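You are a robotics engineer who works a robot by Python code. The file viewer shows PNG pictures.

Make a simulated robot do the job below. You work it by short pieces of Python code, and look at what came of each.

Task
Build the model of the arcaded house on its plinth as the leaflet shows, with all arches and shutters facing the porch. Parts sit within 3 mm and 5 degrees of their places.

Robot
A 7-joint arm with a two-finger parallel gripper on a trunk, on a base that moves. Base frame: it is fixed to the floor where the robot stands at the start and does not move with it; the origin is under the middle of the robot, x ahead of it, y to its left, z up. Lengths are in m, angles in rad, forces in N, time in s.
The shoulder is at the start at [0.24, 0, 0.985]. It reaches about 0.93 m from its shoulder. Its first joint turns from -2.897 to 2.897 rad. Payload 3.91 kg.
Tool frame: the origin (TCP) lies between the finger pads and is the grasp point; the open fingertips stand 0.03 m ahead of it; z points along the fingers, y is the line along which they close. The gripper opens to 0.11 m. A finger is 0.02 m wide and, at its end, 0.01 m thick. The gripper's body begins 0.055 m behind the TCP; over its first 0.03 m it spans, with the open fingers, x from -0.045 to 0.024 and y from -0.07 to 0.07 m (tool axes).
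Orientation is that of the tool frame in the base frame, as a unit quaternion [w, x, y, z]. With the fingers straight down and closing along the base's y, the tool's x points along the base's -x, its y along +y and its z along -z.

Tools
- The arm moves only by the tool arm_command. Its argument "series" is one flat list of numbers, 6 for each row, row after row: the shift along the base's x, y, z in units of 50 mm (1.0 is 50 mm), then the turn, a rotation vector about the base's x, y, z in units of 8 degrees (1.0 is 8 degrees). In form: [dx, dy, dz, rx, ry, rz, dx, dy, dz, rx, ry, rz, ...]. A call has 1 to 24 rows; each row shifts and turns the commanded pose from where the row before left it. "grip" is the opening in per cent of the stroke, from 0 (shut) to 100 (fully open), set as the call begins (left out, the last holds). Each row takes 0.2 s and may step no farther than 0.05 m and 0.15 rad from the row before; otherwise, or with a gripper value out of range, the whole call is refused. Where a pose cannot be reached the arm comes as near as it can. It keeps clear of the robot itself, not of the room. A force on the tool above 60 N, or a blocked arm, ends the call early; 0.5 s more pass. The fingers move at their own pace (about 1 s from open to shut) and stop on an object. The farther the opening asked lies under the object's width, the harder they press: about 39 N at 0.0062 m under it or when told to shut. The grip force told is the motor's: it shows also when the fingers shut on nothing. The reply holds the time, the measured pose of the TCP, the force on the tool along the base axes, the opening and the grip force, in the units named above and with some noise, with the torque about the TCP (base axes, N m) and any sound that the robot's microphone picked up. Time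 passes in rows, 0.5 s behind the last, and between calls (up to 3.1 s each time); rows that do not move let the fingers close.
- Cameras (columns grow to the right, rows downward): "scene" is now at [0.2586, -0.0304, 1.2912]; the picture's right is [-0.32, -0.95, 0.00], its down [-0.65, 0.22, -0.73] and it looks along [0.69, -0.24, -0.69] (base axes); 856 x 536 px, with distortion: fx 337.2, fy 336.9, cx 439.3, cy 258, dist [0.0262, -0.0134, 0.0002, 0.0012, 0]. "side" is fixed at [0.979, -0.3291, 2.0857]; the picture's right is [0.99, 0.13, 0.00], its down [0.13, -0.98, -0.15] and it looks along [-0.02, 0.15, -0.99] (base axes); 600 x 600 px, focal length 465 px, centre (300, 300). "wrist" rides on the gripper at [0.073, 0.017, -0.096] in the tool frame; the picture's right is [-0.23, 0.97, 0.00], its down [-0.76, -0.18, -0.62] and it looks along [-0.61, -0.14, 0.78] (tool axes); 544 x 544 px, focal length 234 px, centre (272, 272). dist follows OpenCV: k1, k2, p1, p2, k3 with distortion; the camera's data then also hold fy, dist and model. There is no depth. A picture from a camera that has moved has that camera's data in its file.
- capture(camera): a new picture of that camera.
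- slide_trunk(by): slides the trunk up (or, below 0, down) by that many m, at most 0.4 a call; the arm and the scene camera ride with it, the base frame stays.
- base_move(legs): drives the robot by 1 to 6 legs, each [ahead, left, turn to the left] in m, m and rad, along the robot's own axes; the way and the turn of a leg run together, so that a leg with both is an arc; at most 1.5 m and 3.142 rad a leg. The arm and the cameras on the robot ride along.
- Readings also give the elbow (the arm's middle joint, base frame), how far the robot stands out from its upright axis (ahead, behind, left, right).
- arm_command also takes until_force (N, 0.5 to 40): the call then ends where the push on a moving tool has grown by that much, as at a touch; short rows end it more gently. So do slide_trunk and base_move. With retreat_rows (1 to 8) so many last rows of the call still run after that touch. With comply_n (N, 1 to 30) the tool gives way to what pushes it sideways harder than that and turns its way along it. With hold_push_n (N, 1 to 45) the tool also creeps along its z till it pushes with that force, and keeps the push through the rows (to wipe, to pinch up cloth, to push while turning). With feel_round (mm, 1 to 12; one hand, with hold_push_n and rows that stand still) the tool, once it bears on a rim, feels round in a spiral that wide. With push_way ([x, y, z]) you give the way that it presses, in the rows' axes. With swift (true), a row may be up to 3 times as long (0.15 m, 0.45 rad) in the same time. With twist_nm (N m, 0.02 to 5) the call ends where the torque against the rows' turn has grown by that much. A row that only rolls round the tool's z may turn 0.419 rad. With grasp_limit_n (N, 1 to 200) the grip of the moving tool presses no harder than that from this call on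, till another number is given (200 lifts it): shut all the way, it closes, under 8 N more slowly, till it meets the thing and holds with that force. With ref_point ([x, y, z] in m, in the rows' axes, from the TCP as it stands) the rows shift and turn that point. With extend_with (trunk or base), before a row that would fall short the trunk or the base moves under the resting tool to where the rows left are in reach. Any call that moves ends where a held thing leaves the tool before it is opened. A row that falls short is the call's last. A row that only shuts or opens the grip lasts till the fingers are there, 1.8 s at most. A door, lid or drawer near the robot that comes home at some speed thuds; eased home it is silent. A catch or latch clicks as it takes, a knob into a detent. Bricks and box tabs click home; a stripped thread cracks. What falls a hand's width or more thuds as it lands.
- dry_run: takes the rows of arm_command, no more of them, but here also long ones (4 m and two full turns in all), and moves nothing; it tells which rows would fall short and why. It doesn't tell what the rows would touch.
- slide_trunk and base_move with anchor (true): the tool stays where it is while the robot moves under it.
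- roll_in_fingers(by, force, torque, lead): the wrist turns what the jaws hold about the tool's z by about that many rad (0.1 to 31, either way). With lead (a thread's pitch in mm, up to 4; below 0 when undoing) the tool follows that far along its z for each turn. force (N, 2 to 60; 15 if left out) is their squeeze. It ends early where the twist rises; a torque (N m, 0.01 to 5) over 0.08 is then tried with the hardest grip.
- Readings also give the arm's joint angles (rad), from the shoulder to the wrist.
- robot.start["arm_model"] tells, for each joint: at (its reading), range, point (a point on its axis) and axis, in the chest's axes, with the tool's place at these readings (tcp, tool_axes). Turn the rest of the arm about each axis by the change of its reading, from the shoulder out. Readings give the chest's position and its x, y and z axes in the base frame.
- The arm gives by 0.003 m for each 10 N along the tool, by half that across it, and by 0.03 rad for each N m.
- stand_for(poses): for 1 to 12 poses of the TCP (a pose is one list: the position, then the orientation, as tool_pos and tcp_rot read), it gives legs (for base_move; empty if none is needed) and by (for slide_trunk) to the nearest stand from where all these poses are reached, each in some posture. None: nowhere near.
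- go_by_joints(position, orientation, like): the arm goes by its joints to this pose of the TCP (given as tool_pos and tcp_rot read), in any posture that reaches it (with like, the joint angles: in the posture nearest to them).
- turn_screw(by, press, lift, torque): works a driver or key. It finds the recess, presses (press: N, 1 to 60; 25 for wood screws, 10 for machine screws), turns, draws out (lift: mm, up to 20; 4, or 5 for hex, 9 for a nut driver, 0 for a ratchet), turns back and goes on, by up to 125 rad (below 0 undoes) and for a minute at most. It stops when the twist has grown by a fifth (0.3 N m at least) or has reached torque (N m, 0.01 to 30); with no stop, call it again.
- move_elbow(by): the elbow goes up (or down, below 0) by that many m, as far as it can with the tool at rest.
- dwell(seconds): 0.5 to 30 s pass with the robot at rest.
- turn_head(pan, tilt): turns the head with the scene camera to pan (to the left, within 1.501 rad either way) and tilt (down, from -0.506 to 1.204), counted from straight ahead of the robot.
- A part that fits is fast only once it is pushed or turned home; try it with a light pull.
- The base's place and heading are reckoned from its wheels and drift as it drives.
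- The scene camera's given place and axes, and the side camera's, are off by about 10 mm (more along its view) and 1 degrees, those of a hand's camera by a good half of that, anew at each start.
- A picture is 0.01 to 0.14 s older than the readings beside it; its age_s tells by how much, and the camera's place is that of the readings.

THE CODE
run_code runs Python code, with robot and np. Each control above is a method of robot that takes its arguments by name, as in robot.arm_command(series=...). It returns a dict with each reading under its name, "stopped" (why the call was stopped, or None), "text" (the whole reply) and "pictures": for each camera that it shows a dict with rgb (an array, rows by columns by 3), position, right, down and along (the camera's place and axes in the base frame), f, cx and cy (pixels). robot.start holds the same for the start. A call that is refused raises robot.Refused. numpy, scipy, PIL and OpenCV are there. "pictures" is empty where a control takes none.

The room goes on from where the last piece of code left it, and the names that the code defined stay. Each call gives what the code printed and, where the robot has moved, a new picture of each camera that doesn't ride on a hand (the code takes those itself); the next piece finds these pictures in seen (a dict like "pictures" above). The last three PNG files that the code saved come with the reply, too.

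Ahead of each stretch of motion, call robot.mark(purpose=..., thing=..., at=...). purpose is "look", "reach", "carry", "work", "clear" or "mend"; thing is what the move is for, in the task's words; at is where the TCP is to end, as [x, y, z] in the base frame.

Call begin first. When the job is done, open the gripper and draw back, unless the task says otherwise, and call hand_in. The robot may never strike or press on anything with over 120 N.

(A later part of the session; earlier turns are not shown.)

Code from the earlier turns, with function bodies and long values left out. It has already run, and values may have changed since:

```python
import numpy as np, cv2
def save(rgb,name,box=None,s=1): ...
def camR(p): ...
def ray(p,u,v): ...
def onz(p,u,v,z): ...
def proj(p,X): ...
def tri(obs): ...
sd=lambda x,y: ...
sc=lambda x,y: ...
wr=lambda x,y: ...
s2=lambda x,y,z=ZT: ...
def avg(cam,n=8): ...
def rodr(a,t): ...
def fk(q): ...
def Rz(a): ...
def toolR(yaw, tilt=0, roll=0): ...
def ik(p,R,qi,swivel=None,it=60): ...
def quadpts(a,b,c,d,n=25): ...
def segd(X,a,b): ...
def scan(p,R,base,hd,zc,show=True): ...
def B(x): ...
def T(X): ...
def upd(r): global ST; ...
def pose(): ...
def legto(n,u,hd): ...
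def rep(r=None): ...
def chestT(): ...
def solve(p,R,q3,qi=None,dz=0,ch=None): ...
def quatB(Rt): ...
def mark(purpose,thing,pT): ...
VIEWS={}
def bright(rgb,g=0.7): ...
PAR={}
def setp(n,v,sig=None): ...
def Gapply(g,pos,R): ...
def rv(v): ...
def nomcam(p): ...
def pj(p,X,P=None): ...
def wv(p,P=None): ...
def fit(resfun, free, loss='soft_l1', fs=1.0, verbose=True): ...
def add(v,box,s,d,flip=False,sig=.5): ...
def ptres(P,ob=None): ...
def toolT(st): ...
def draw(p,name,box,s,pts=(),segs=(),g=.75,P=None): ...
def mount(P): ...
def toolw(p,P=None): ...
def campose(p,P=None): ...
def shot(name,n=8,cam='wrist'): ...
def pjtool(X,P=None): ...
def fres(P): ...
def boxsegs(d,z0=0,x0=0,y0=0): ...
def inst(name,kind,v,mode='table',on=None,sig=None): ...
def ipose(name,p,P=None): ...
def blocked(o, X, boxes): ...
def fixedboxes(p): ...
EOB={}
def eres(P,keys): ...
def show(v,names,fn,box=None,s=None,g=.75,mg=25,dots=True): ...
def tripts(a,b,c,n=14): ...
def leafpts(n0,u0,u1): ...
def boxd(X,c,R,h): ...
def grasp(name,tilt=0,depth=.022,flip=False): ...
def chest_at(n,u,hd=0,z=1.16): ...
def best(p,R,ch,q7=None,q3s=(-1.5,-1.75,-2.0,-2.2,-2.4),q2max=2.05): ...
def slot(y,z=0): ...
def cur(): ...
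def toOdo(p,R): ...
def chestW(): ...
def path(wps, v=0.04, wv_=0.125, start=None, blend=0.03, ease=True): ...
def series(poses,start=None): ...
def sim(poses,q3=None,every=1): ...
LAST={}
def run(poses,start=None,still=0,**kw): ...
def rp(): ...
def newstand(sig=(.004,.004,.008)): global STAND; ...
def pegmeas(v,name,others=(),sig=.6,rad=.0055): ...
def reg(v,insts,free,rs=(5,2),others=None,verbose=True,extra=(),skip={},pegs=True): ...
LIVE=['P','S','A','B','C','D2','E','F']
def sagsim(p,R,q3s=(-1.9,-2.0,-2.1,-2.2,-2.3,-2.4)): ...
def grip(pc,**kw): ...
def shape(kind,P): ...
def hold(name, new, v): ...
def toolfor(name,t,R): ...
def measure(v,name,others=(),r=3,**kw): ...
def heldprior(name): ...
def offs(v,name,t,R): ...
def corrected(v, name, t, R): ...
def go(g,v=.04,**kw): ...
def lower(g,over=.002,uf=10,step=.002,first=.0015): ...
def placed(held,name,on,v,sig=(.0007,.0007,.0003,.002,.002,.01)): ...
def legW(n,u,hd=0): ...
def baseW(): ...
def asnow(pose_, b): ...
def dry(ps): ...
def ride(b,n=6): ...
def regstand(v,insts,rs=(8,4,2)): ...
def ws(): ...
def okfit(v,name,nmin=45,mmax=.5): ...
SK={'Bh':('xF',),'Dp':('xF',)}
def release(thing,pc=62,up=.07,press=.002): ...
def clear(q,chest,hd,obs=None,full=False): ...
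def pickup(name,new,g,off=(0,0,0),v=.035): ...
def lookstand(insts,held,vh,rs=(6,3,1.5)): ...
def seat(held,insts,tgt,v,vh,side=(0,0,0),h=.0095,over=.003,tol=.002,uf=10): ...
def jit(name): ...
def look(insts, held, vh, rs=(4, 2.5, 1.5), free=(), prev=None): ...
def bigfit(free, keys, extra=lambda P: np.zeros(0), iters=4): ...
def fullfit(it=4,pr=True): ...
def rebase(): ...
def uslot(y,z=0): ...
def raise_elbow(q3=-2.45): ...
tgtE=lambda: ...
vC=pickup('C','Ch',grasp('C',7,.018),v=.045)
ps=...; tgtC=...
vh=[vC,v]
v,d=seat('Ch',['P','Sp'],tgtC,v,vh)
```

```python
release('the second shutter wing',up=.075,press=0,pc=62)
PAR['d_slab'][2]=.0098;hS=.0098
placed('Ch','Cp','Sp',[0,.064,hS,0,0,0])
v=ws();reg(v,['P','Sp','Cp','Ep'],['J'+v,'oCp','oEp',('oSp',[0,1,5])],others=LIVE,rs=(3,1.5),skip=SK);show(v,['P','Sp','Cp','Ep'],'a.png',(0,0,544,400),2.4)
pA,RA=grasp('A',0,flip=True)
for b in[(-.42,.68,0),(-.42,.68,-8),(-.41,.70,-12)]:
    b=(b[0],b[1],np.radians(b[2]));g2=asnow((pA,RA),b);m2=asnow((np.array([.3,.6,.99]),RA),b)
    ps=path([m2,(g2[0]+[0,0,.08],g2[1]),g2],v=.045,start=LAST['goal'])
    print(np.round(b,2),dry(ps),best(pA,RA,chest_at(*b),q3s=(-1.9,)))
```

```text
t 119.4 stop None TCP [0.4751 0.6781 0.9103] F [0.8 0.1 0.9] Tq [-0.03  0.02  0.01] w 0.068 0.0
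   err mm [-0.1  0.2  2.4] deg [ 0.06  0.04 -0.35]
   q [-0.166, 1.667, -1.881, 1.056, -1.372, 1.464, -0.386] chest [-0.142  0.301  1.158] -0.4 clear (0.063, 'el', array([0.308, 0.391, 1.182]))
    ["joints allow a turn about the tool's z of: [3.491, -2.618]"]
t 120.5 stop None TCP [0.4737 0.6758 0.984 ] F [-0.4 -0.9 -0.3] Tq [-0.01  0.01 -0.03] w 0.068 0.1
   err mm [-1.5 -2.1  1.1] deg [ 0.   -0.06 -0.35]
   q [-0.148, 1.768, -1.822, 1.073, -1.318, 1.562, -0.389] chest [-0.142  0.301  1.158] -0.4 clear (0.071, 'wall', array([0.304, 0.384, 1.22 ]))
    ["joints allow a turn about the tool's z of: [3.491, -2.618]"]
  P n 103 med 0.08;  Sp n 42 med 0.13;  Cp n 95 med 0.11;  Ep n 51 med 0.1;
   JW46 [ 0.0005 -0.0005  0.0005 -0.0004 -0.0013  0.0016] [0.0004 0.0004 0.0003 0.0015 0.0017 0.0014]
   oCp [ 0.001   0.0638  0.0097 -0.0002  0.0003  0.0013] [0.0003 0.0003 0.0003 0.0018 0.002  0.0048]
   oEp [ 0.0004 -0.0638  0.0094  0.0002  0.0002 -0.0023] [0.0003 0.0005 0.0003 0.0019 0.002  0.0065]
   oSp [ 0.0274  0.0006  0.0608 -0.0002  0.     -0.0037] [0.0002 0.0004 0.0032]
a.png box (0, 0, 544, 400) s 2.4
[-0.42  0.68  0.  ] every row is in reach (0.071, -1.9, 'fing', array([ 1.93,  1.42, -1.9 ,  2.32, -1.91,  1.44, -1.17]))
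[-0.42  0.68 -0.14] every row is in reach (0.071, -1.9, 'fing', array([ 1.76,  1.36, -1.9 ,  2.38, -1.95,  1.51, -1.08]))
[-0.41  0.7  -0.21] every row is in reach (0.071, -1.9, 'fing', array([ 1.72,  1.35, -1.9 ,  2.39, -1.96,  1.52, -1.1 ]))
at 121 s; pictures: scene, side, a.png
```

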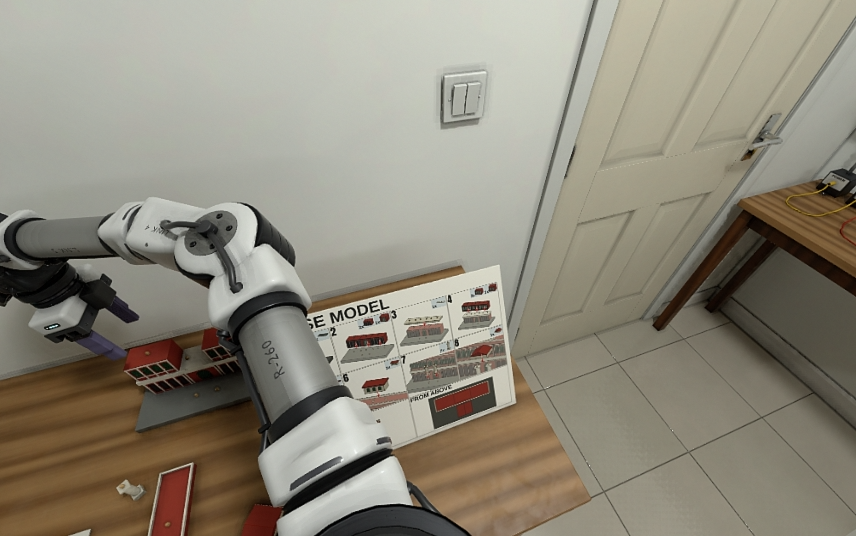

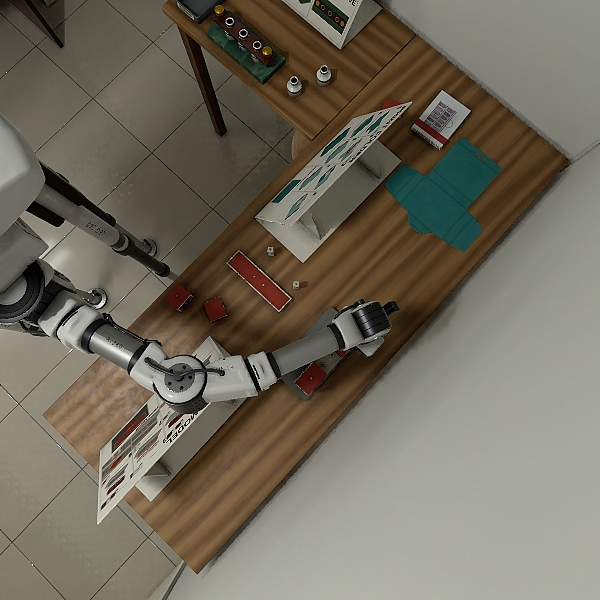

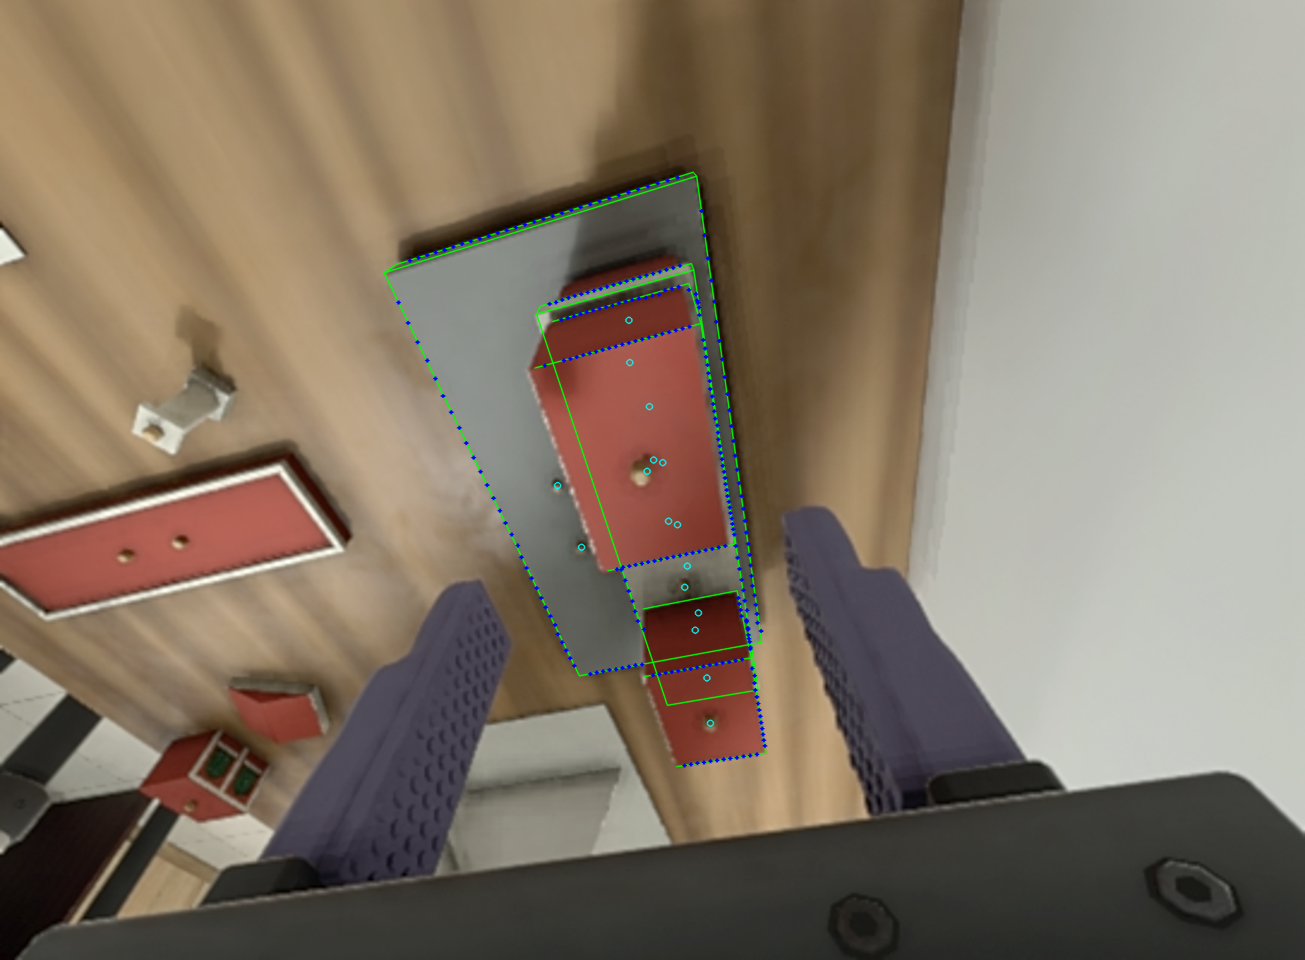

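```python
PAR['oCp'][0]=0.0;EOB.pop((v,'Cp'),None)
mark('reach','the centre shutter block',pA)
r=upd(robot.base_move(legs=[legW(-.42,.68,np.radians(-4))],anchor=True));newstand((.008,.008,.012));LAST['goal']=cur();rp()
v=ws();regstand(v,['P','Ep']);show(v,['P','Sp','Cp','Ep'],'a.png',(0,0,544,400),2.4);rebase()
hA=pA+[0,0,.045]
ps=path([(np.array([.30,.63,.975]),RA),(np.array([.11,.50,.92]),RA),(hA,RA)],v=.047,start=LAST['goal'])
sim(ps,q3=-1.7,every=2);print(dry(ps))
```

```text
t 129.2 stop None TCP [0.4726 0.688  0.9837] F [-0.3  0.8  0.1] Tq [-0.01 -0.03  0.02] w 0.068 0.1
   err mm [0. 0. 0.] deg [0. 0. 0.]
   q [0.387, 1.77, -1.827, 1.07, -1.381, 1.513, -0.991] chest [-0.281  0.672  1.159] -3.3 clear (0.073, 'wall', array([0.153, 0.545, 1.222]))
  P n 103 med 0.14;  Ep n 49 med 0.12;
   G7 [-0.0003 -0.0136 -0.0243] [0.0009 0.0009 0.0027]
   JW47 [-0.     -0.      0.0009 -0.0005 -0.0008 -0.0001] [0.0008 0.0008 0.0003 0.0017 0.0016 0.002 ]
a.png box (0, 0, 544, 400) s 2.4
0 [0.457 0.68  0.984] [ 0.45  1.71 -1.7   1.15 -1.49  1.57 -0.95]  (0.088, 'wall', array([0.145, 0.521, 1.203]))
2 [0.38  0.655 0.98 ] [ 0.7   1.76 -1.7   1.55 -1.43  1.49 -0.83]  (0.127, 'body', array([0.096, 0.445, 1.222]))
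4 [0.299 0.627 0.973] [ 0.94  1.81 -1.7   1.87 -1.38  1.39 -0.78]  (0.087, 'cam', array([0.035, 0.389, 1.239]))
6 [0.229 0.581 0.954] [ 1.17  1.79 -1.7   2.09 -1.44  1.35 -0.78]  (0.083, 'cam', array([-0.034,  0.344,  1.234]))
8 [0.16  0.534 0.934] [ 1.42  1.72 -1.7   2.27 -1.54  1.38 -0.84]  (0.089, 'body', array([-0.118,  0.313,  1.207]))
10 [0.095 0.487 0.906] [ 1.7   1.5  -1.7   2.37 -1.71  1.53 -0.99]  (0.088, 'fing', array([-0.218,  0.306,  1.13 ]))
12 [0.064 0.458 0.876] [ 1.88  1.24 -1.7   2.38 -1.89  1.72 -1.17]  (0.092, 'fing', array([-0.274,  0.337,  1.038]))
every row is in reach
at 129 s; pictures: scene, side, a.png
```

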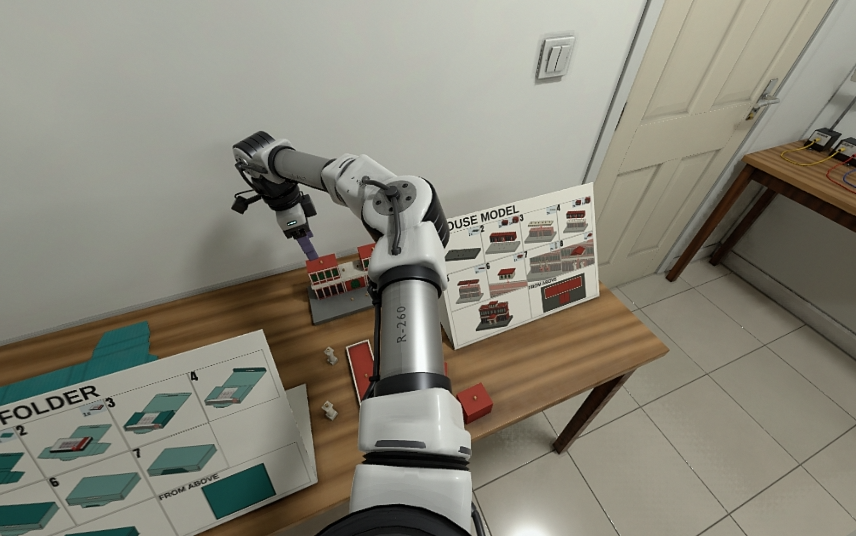

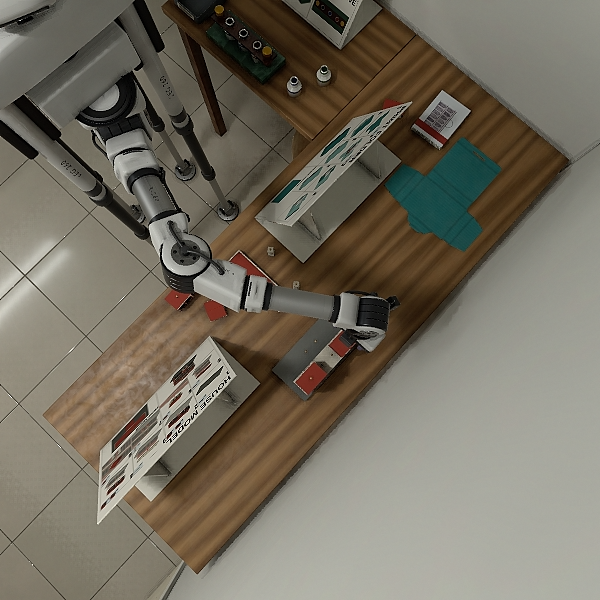

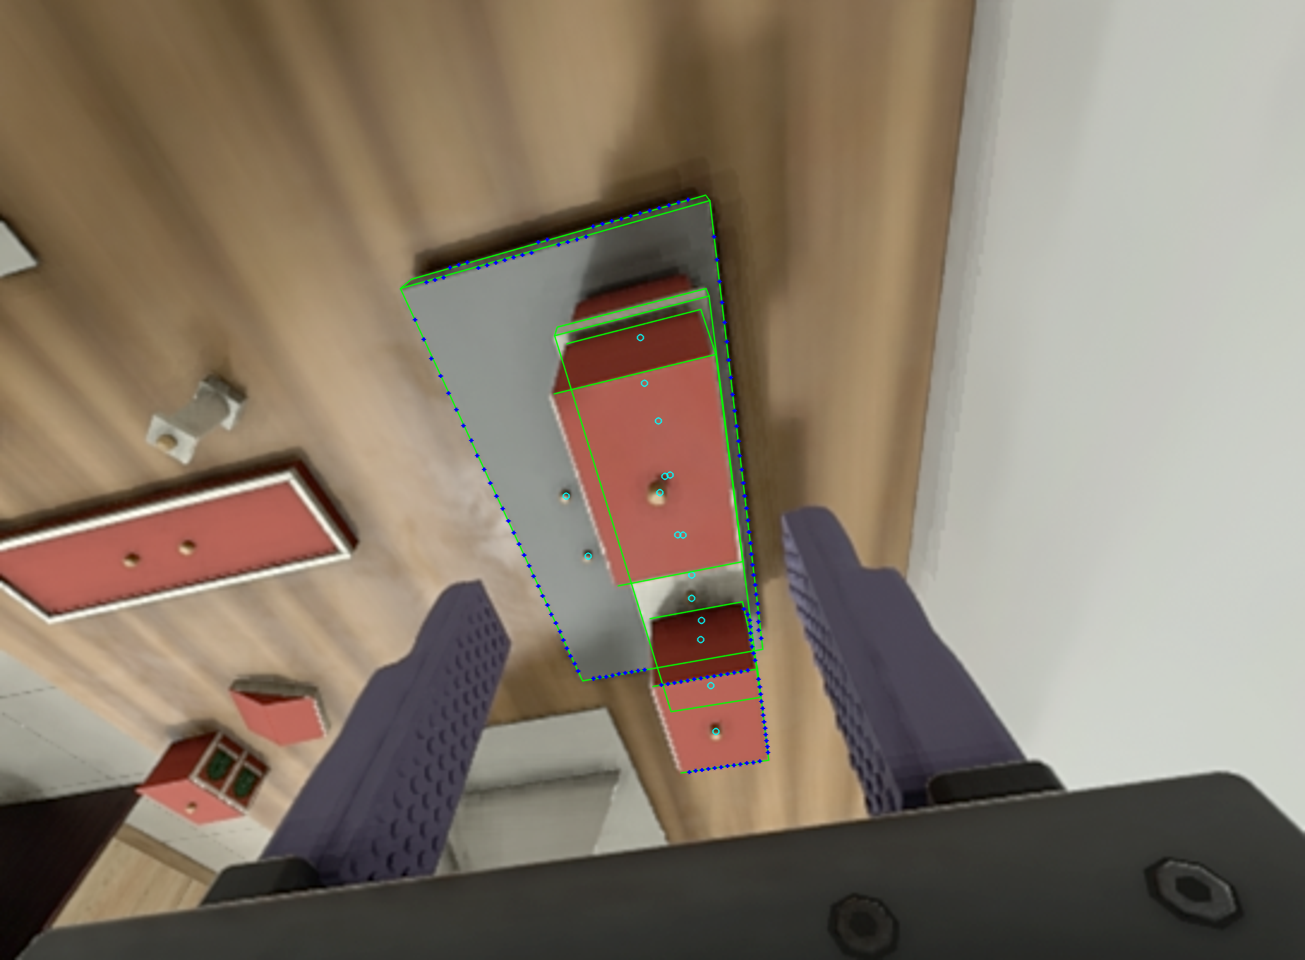

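```python
run(ps,start=LAST['goal'])
v=ws();reg(v,['A'],['oA','J'+v],others=LIVE,rs=(10,5,2),skip=SK);show(v,['A'],'a.png',(0,0,544,400),2.4);vA0=v
```

```text
t 132.3 stop None TCP [0.0639 0.4587 0.8743] F [-0.5  0.2  0.5] Tq [-0.    0.06  0.01] w 0.068 0.0
   err mm [ 0.   0.7 -2.2] deg [-0.05 -0.1  -0.14]
   q [1.728, 1.829, -1.955, 2.381, -1.67, 1.122, -1.044] chest [-0.284  0.672  1.159] -3.5 clear (0.091, 'fing', array([-0.228,  0.315,  1.238]))
    ["joints allow a turn about the tool's z of: [4.014, -1.92]"]
  A n 106 med 0.04;
   oA [0.0628 0.4577 3.1852] [0.0008 0.0008 0.0051]
   JW48 [ 0.      0.      0.0006 -0.0001  0.     -0.    ] [0.0008 0.0008 0.0004 0.0019 0.002  0.002 ]
a.png box (0, 0, 544, 400) s 2.4
at 132 s; pictures: scene, side, a.png
```

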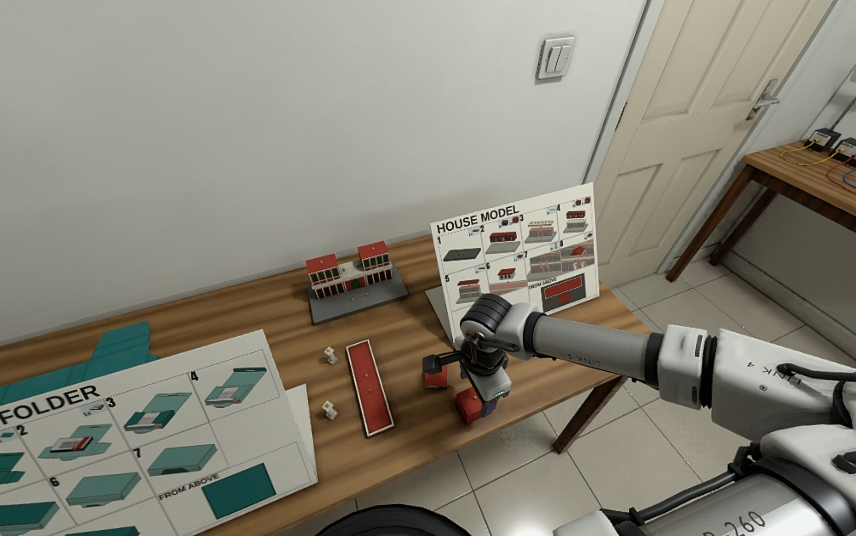

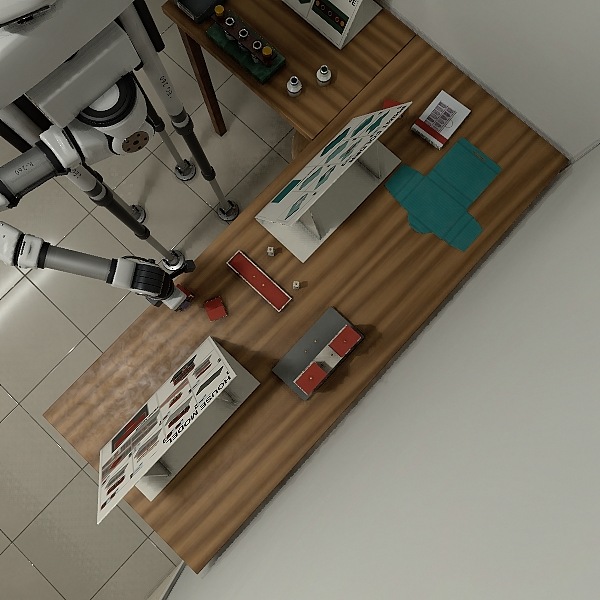

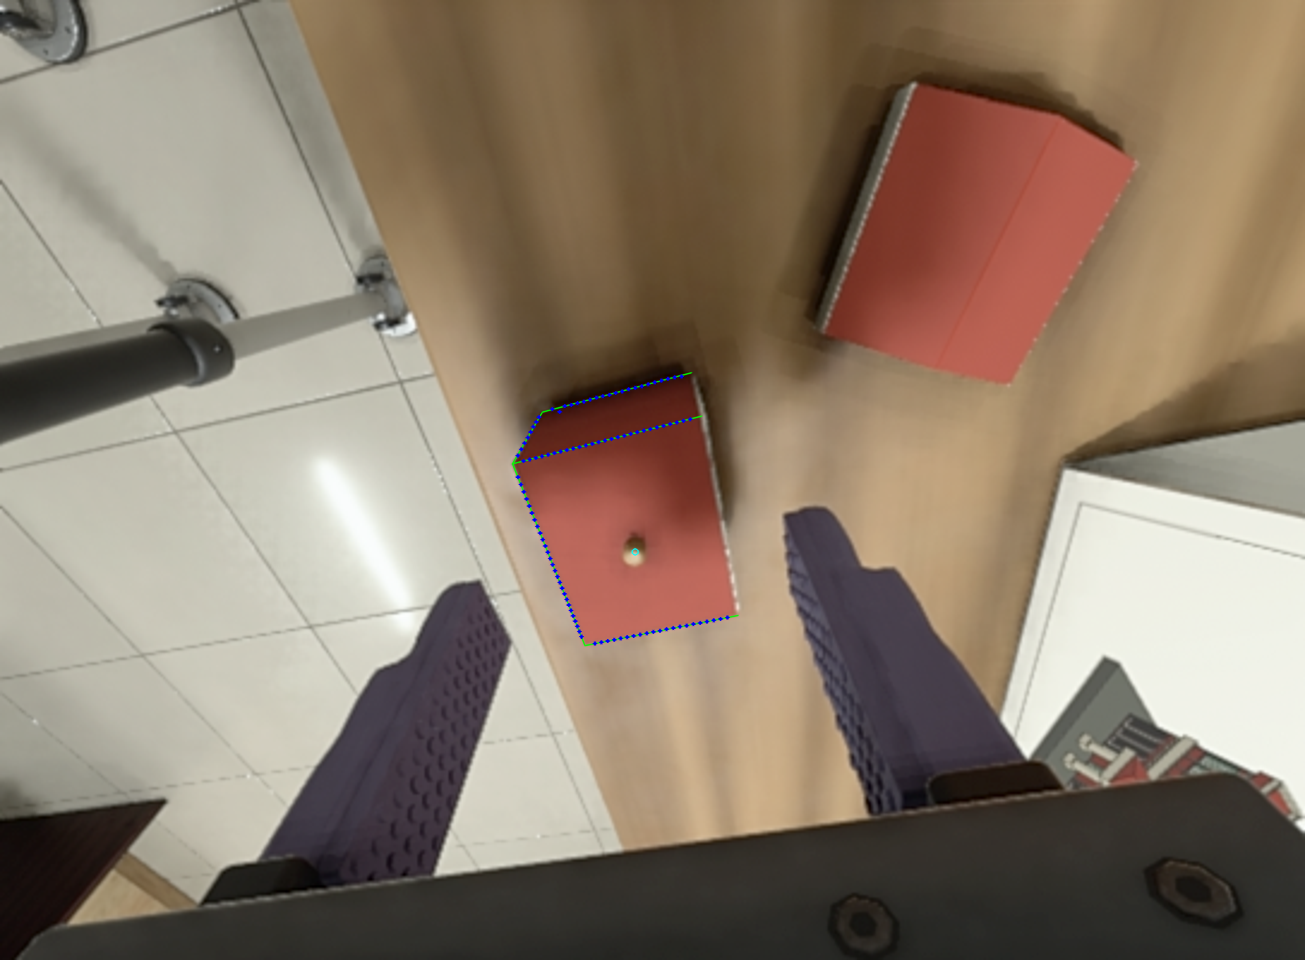

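```python
vA=pickup('A','Ah',grasp('A',0,.022,flip=True))
if vA:
    show(vA,['Ah'],'a.png',mg=40)
    tgtA=lambda:uslot(0)
    t,R=tgtA();pH,RH=toolfor('Ah',t+[0,0,.045+.012],R);p0,R0_=LAST['goal']
    ps=path([(p0+[0,.005,.055],R0_),(np.array([.115,.53,.93]),toolR(np.radians(48))),(np.array([.22,.60,.96]),toolR(np.radians(-10))),(np.array([.37,.615,.975]),toolR(np.radians(-70))),(pH+[-.015,0,.012],RH),(pH,RH)],v=.047,wv_=.146,start=LAST['goal'])
    sim(ps,q3=-1.7,every=2);print(len(ps),dry(ps))
```

```text
t 133.3 stop None TCP [0.0616 0.4587 0.8346] F [-0.   0.2 -0.1] Tq [-0.03 -0.02 -0.03] w 0.068 0.1
   err mm [-1.2  1.1  3.1] deg [-0.2   0.1   0.18]
   q [1.691, 1.763, -2.061, 2.344, -1.785, 1.089, -1.021] chest [-0.284  0.672  1.159] -3.5 clear (0.073, 'fing', array([-0.218,  0.309,  1.212]))
    ["joints allow a turn about the tool's z of: [4.363, -1.92]"]
t 134.8 stop None TCP [0.0619 0.4587 0.8348] F [ 1.5  0.1 -0.5] Tq [-0.03  0.01  0.03] w 0.045 38.9
   err mm [-0.9  1.   3.3] deg [-0.1   0.31  0.18]
   q [1.688, 1.765, -2.061, 2.34, -1.778, 1.093, -1.023] chest [-0.284  0.672  1.159] -3.5 clear (0.073, 'fing', array([-0.217,  0.309,  1.212]))
    ['mean force: [0.0, -0.06, 0.25]', "joints allow a turn about the tool's z of: [4.363, -1.92]"]
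pad prior [ 0.     -0.0054  0.0031]
  Ah n 103 med 0.09;
   oAh [ 0.0007  0.0003 -0.0556  0.0002 -0.0046  0.0016] [0.0002 0.0002 0.0002 0.0028 0.0046 0.0034]
a.png box (156, 129, 357, 350) s 5
0 [0.063 0.459 0.846] [ 1.95  0.95 -1.7   2.36 -2.11  1.92 -1.32]  (0.078, 'fing', array([-0.276,  0.389,  0.945]))
2 [0.072 0.475 0.894] [ 1.81  1.38 -1.7   2.41 -1.79  1.62 -0.93]  (0.097, 'fing', array([-0.254,  0.318,  1.088]))
4 [0.091 0.499 0.91 ] [ 1.69  1.52 -1.7   2.41 -1.7   1.52 -0.53]  (0.096, 'fing', array([-0.214,  0.306,  1.138]))
6 [0.11  0.523 0.926] [ 1.58  1.66 -1.7   2.4  -1.61  1.42 -0.16]  (0.099, 'fing', array([-0.173,  0.305,  1.186]))
8 [0.136 0.544 0.936] [ 1.46  1.74 -1.7   2.35 -1.54  1.36  0.18]  (0.095, 'fing', array([-0.132,  0.312,  1.215]))
10 [0.165 0.563 0.944] [ 1.35  1.78 -1.7   2.28 -1.49  1.34  0.5 ]  (0.094, 'fing', array([-0.093,  0.323,  1.23 ]))
12 [0.194 0.583 0.953] [ 1.24  1.81 -1.7   2.21 -1.45  1.33  0.8 ]  (0.1, 'fing', array([-0.057,  0.337,  1.241]))
14 [0.225 0.6   0.96 ] [ 1.14  1.82 -1.7   2.12 -1.42  1.33  1.09]  (0.088, 'body', array([-0.026,  0.352,  1.245]))
16 [0.265 0.604 0.964] [ 1.05  1.81 -1.7   1.98 -1.4   1.36  1.32]  (0.082, 'cam', array([0.002, 0.366, 1.239]))
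18 [0.305 0.609 0.969] [ 0.96  1.79 -1.7   1.84 -1.39  1.39  1.55]  (0.069, 'cam', array([0.029, 0.382, 1.231]))
20 [0.345 0.613 0.973] [ 0.87  1.77 -1.7   1.68 -1.39  1.42  1.77]  (0.066, 'cam', array([0.055, 0.402, 1.224]))
22 [0.397 0.612 0.975] [ 0.75  1.73 -1.7   1.46 -1.4   1.46  1.95]  (0.073, 'cam', array([0.086, 0.431, 1.212]))
24 [0.464 0.606 0.968] [ 0.58  1.67 -1.7   1.1  -1.42  1.5   2.02]  (0.081, 'wall', array([0.125, 0.48 , 1.192]))
25 [0.475 0.606 0.962] [ 0.54  1.66 -1.7   1.03 -1.43  1.5   2.  ]  (0.07, 'wall', array([0.132, 0.492, 1.185]))
26 every row is in reach
at 135 s; pictures: scene, side, a.png
```

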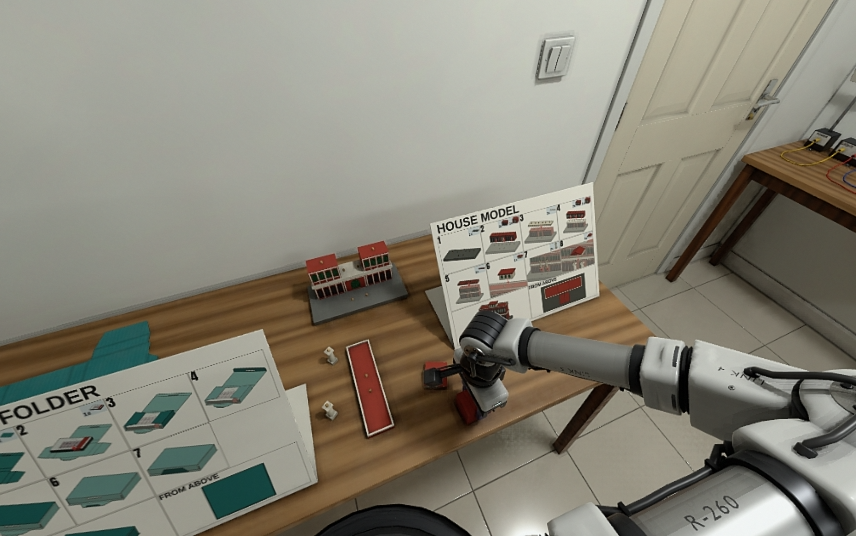

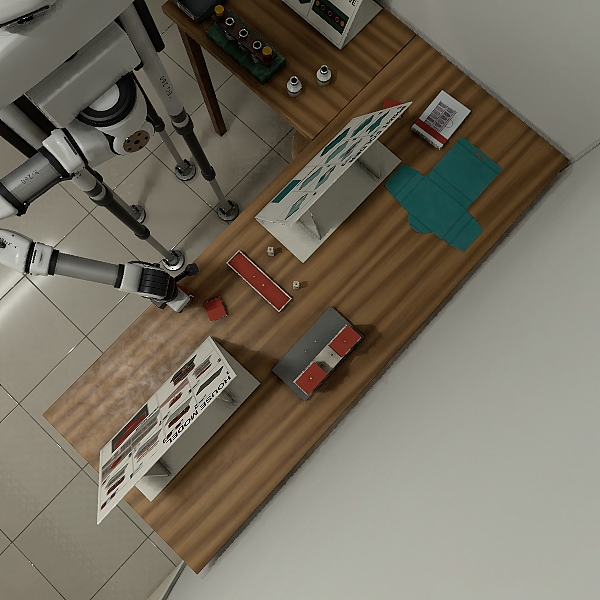

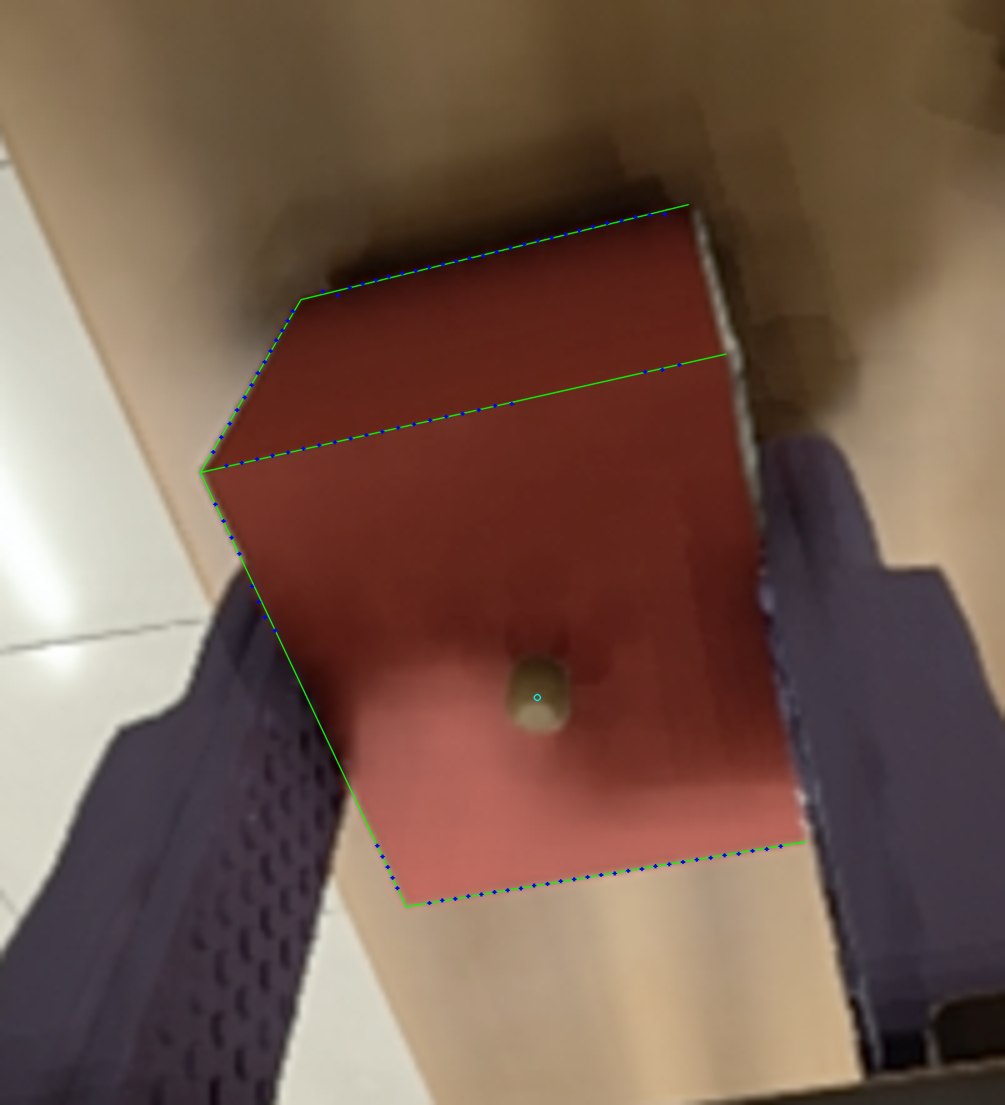

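```python
ps=path([(p0+[0,.005,.05],toolR(np.radians(84))),(np.array([.115,.53,.93]),toolR(np.radians(45))),(np.array([.22,.60,.96]),toolR(np.radians(-10))),(np.array([.37,.615,.975]),toolR(np.radians(-68))),(pH+[-.015,0,.012],toolR(np.radians(-86.5))),(pH,RH)],v=.048,wv_=.148,start=LAST['goal'])
print(len(ps),dry(ps))
mark('carry','the centre shutter block',toolfor('Ah',*tgtA())[0])
run(ps,start=LAST['goal'])
v=lookstand(['P','Ep'],'Ah',[vA],rs=(8,4,1.5));vh=[vA,v];VIEWS[v]['cmd']=LAST['goal']
reg(v,['P','Ep','Cp','Sp','Ah'],['J'+v,('oEp',[0,1,5]),('oCp',[0,1,5]),('oSp',[0,1,5])],others=LIVE,rs=(2,1.5),skip=SK)
offs(v,'Ah',*tgtA());show(v,['P','Sp','Ep','Cp','Ah'],'a.png',(0,0,544,400),2.4)
```

```text
24 every row is in reach
t 140.2 stop None TCP [0.4753 0.6049 0.9614] F [ 0.3 -0.1 -0.8] Tq [0.04 0.   0.  ] w 0.045 39.2
   err mm [ 0.2 -0.8 -0.2] deg [-0.02 -0.11  0.28]
   q [0.513, 1.785, -1.936, 1.035, -1.196, 1.374, 1.96] chest [-0.283  0.672  1.158] -3.5 clear (0.07, 'wall', array([0.132, 0.501, 1.222]))
    ["joints allow a turn about the tool's z of: [1.047, -4.887]"]
  P n 30 med 0.16;  Ep n 80 med 0.21;  Ah n 107 med 0.09;
   G7 [-0.0004 -0.0157 -0.0254] [0.0008 0.0008 0.0025]
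   JW50 [-0.     -0.0001 -0.0022  0.0012  0.0016 -0.0001] [0.0008 0.0008 0.0002 0.0019 0.0015 0.0019]
   oAh [ 0.0007  0.0002 -0.0555 -0.0013 -0.0042  0.0013] [0.0002 0.0001 0.0002 0.002  0.004  0.0027]
  P n 30 med 0.14;  Ep n 81 med 0.1;  Cp n 20 med 0.07;  Sp n 15 med 0.13;  Ah n 107 med 0.09;
   JW50 [ 0.0001  0.0009  0.0003  0.0012 -0.0005 -0.0004] [0.0003 0.0005 0.0002 0.0017 0.0018 0.0015]
   oEp [ 0.0007 -0.0634  0.0094  0.0002  0.0002 -0.0036] [0.0002 0.0005 0.0039]
   oCp [-0.0001  0.0638  0.0097 -0.0002  0.0003 -0.001 ] [0.0005 0.0005 0.0088]
   oSp [ 0.0277  0.0007  0.0608 -0.0002  0.      0.0011] [0.0003 0.0005 0.0029]
to go mm [  0.03   2.17 -57.2 ] deg [0.04 0.12 0.1 ]
a.png box (0, 0, 544, 400) s 2.4
at 140 s; pictures: scene, side, a.png
```

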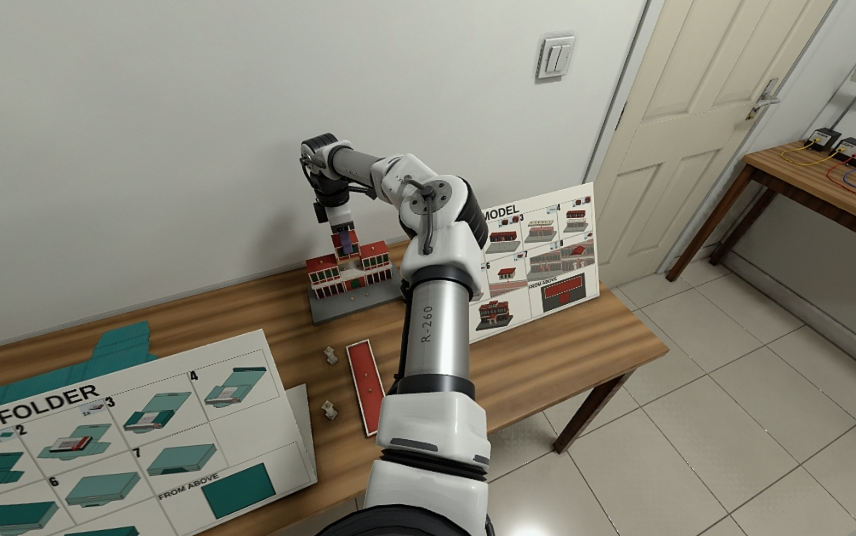

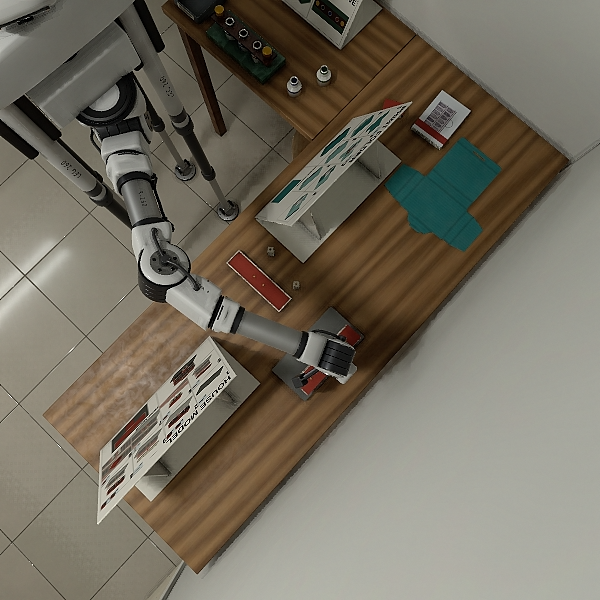

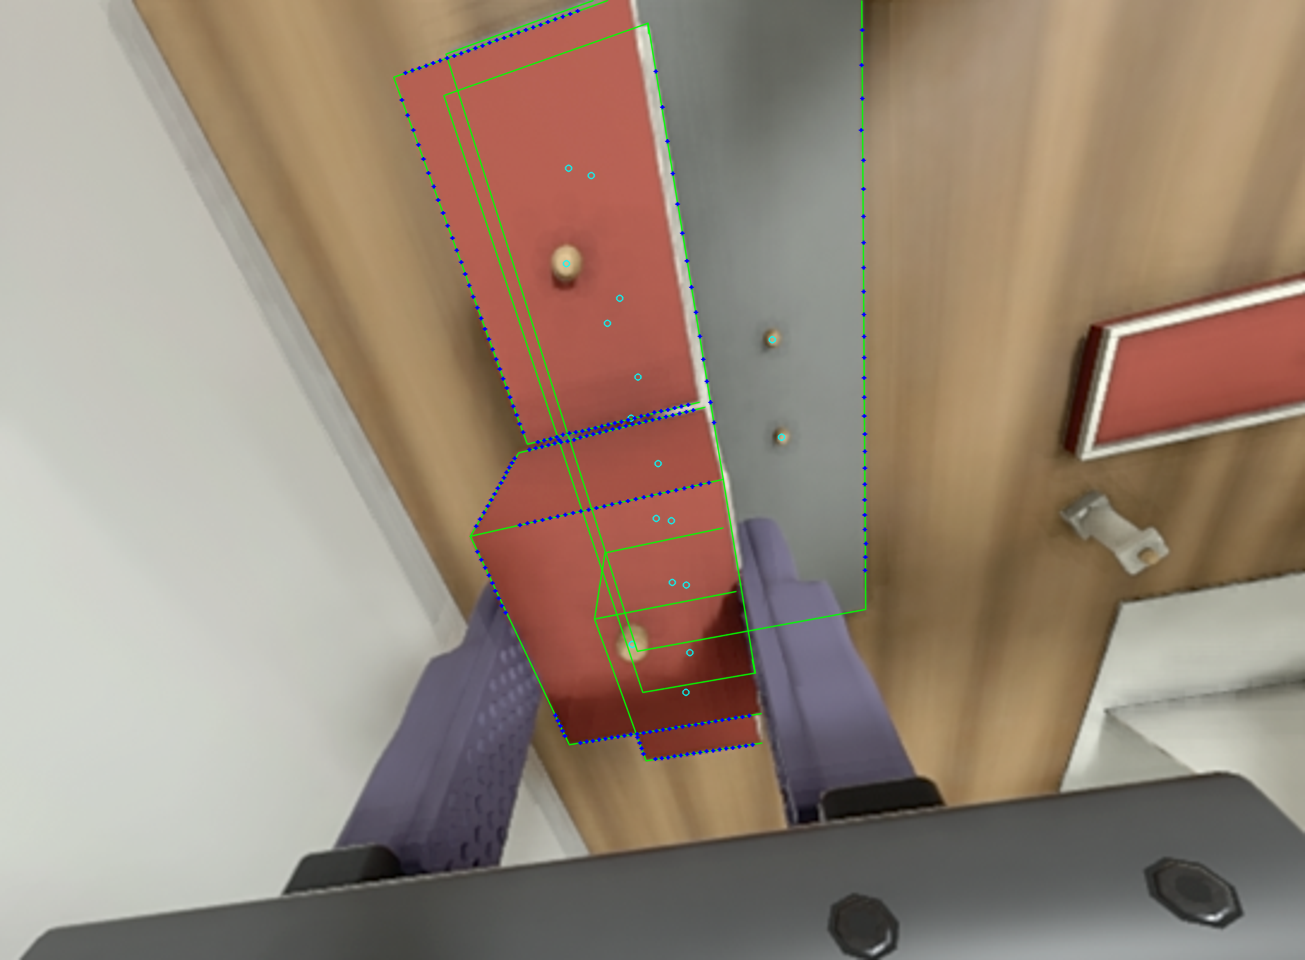

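```python
tgtA=lambda:uslot(.0003)
t,R=tgtA();go(corrected(v,'Ah',t+[0,0,.048],R),v=.008)
v=look(['P','Ep','Cp','Sp'],'Ah',vh,rs=(2,1.5));vh.append(v)
d,r_,_=offs(v,'Ah',*tgtA());show(v,['Ep','Cp','Ah'],'a.png',(170,80,350,340),5)
```

```text
to go mm [ 0.03  2.47 -9.2 ] deg [0.04 0.12 0.1 ]
t 141.1 stop None TCP [0.4724 0.6054 0.9539] F [ 0.2 -1.1 -0.9] Tq [ 0.01 -0.01 -0.01] w 0.045 39.0
   err mm [-2.6 -0.7  1.5] deg [ 0.1  -0.18  0.34]
   q [0.51, 1.777, -1.941, 1.038, -1.199, 1.365, 1.963] chest [-0.283  0.671  1.158] -3.6 clear (0.07, 'wall', array([0.133, 0.5  , 1.219]))
    ["joints allow a turn about the tool's z of: [1.047, -4.887]"]
  P n 29 med 0.23;  Ep n 69 med 0.08;  Cp n 21 med 0.1;  Sp n 15 med 0.09;  Ah n 107 med 0.09;
   JW51 [ 0.0024  0.001   0.0001  0.0007  0.0003 -0.0012] [0.0002 0.0001 0.0001 0.0013 0.0013 0.0011]
   oAh [ 0.0006  0.0001 -0.0554 -0.0022 -0.004   0.0011] [0.0002 0.0001 0.0001 0.0016 0.0036 0.0023]
to go mm [  0.51  -0.15 -49.61] deg [-0.04  0.01  0.  ]
a.png box (170, 80, 350, 340) s 5
at 141 s; pictures: scene, side, a.png
```

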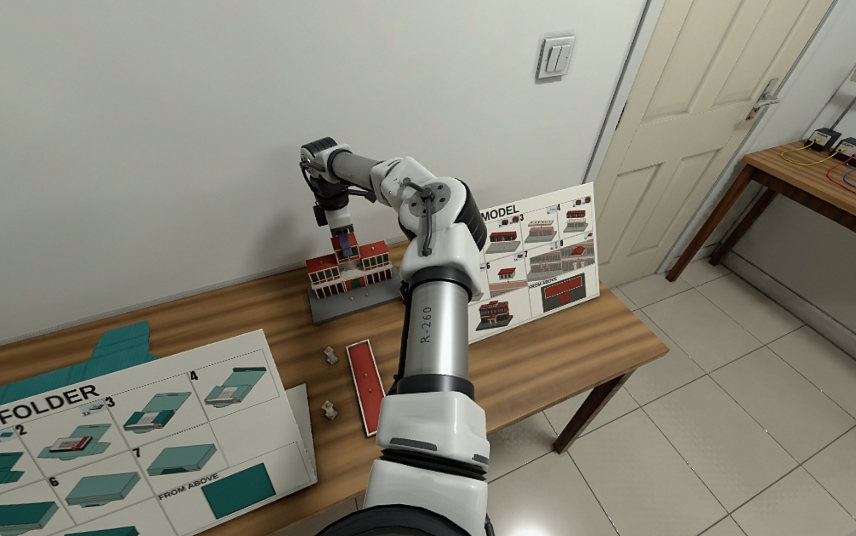

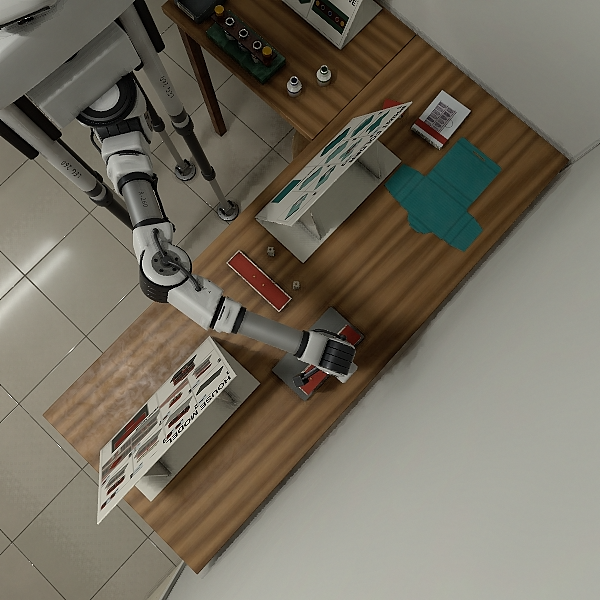

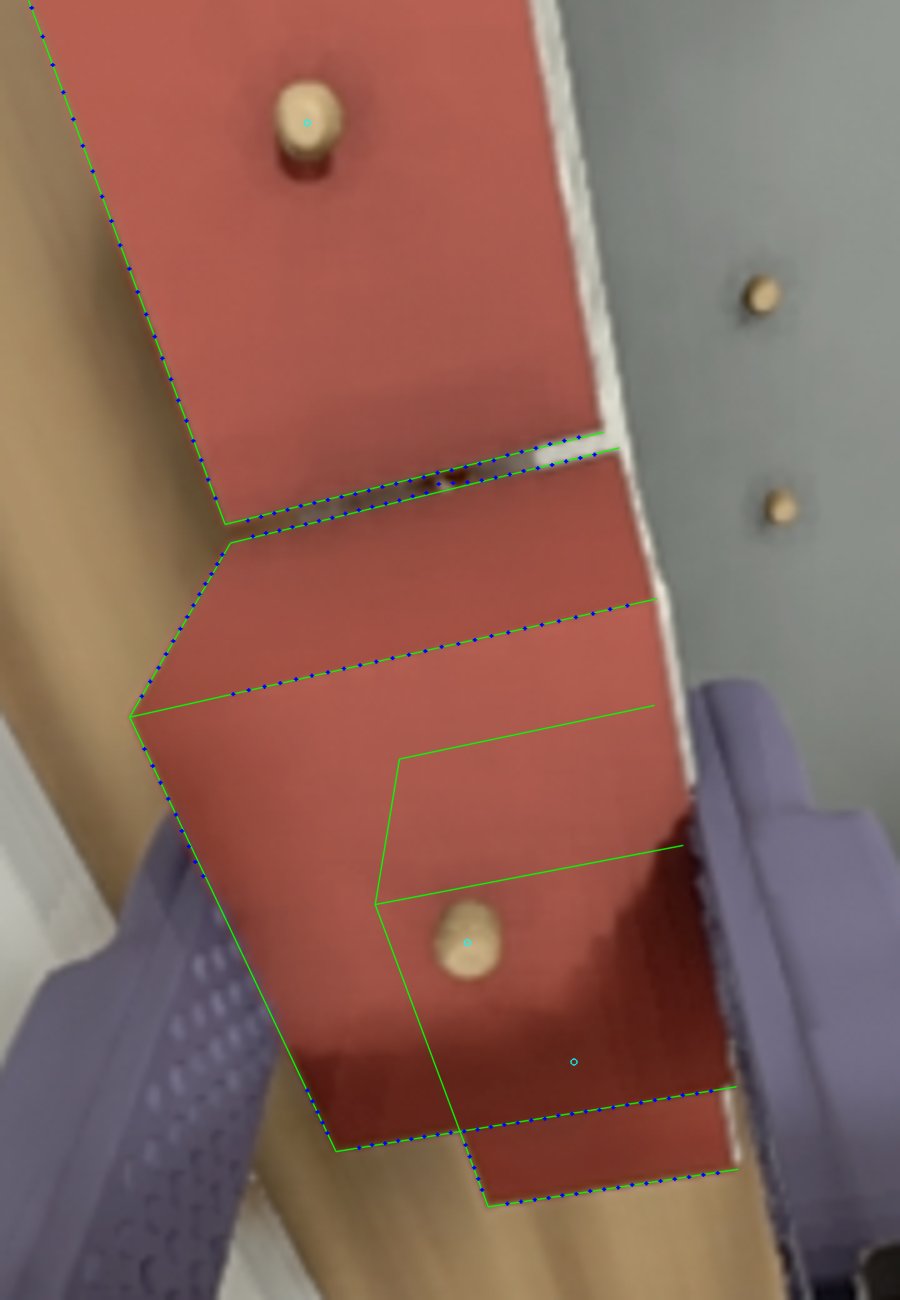

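```python
g=corrected(v,'Ah',*tgtA());c=LAST['goal']
hs=[.0475,.0455,.0435,.0415,.038,.033,.028,.023,.018,.013,.009,.0065,.004,.002,0,-.0015,-.003]
ps=[(g[0]+[0,0,h],g[1]) for h in hs]
r=run(ps,start=c,until_force=6)
v=look(['P','Ep'],'Ah',[],rs=(3,1.2));d,r_,_=offs(v,'Ah',*tgtA());show(v,['P','Ep','Cp','Ah'],'a.png',(0,0,544,400),2.4)
```

```text
to go mm [  0.51  -0.15 -49.61] deg [-0.04  0.01  0.  ]
t 142.7 stop stopped in row 6: the force on the tool changed by as much as was asked; the commanded pose now lies on the row's line, as far along as the tool got TCP [0.4744 0.6052 0.95  ] F [-0.1 -0.3  1.2] Tq [ 0.03  0.04 -0.02] w 0.045 38.8
   err mm [-1.1 -0.8 50.2] deg [-0.17 -0.28  0.18]
   q [0.504, 1.768, -1.944, 1.03, -1.203, 1.36, 1.963] chest [-0.283  0.671  1.158] -3.6 clear (0.069, 'wall', array([0.134, 0.502, 1.215]))
    ["joints allow a turn about the tool's z of: [1.047, -4.887]", "stopped in row 6: the force on the tool changed by as much as was asked; the commanded pose now lies on the row's line, as far along as the tool got"]
  P n 30 med 0.21;  Ep n 63 med 0.15;  Ah n 107 med 0.1;
   JW52 [ 0.0016  0.0023 -0.001   0.0021  0.0015  0.0012] [0.0002 0.0001 0.0002 0.0019 0.0014 0.0014]
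   oAh [ 0.0007  0.0001 -0.0555 -0.0017 -0.0052  0.0018] [0.0002 0.0002 0.0002 0.0024 0.0048 0.0033]
to go mm [ -0.83  -1.08 -44.54] deg [ 0.16  0.11 -0.03]
a.png box (0, 0, 544, 400) s 2.4
at 143 s; pictures: scene, side, a.png
```

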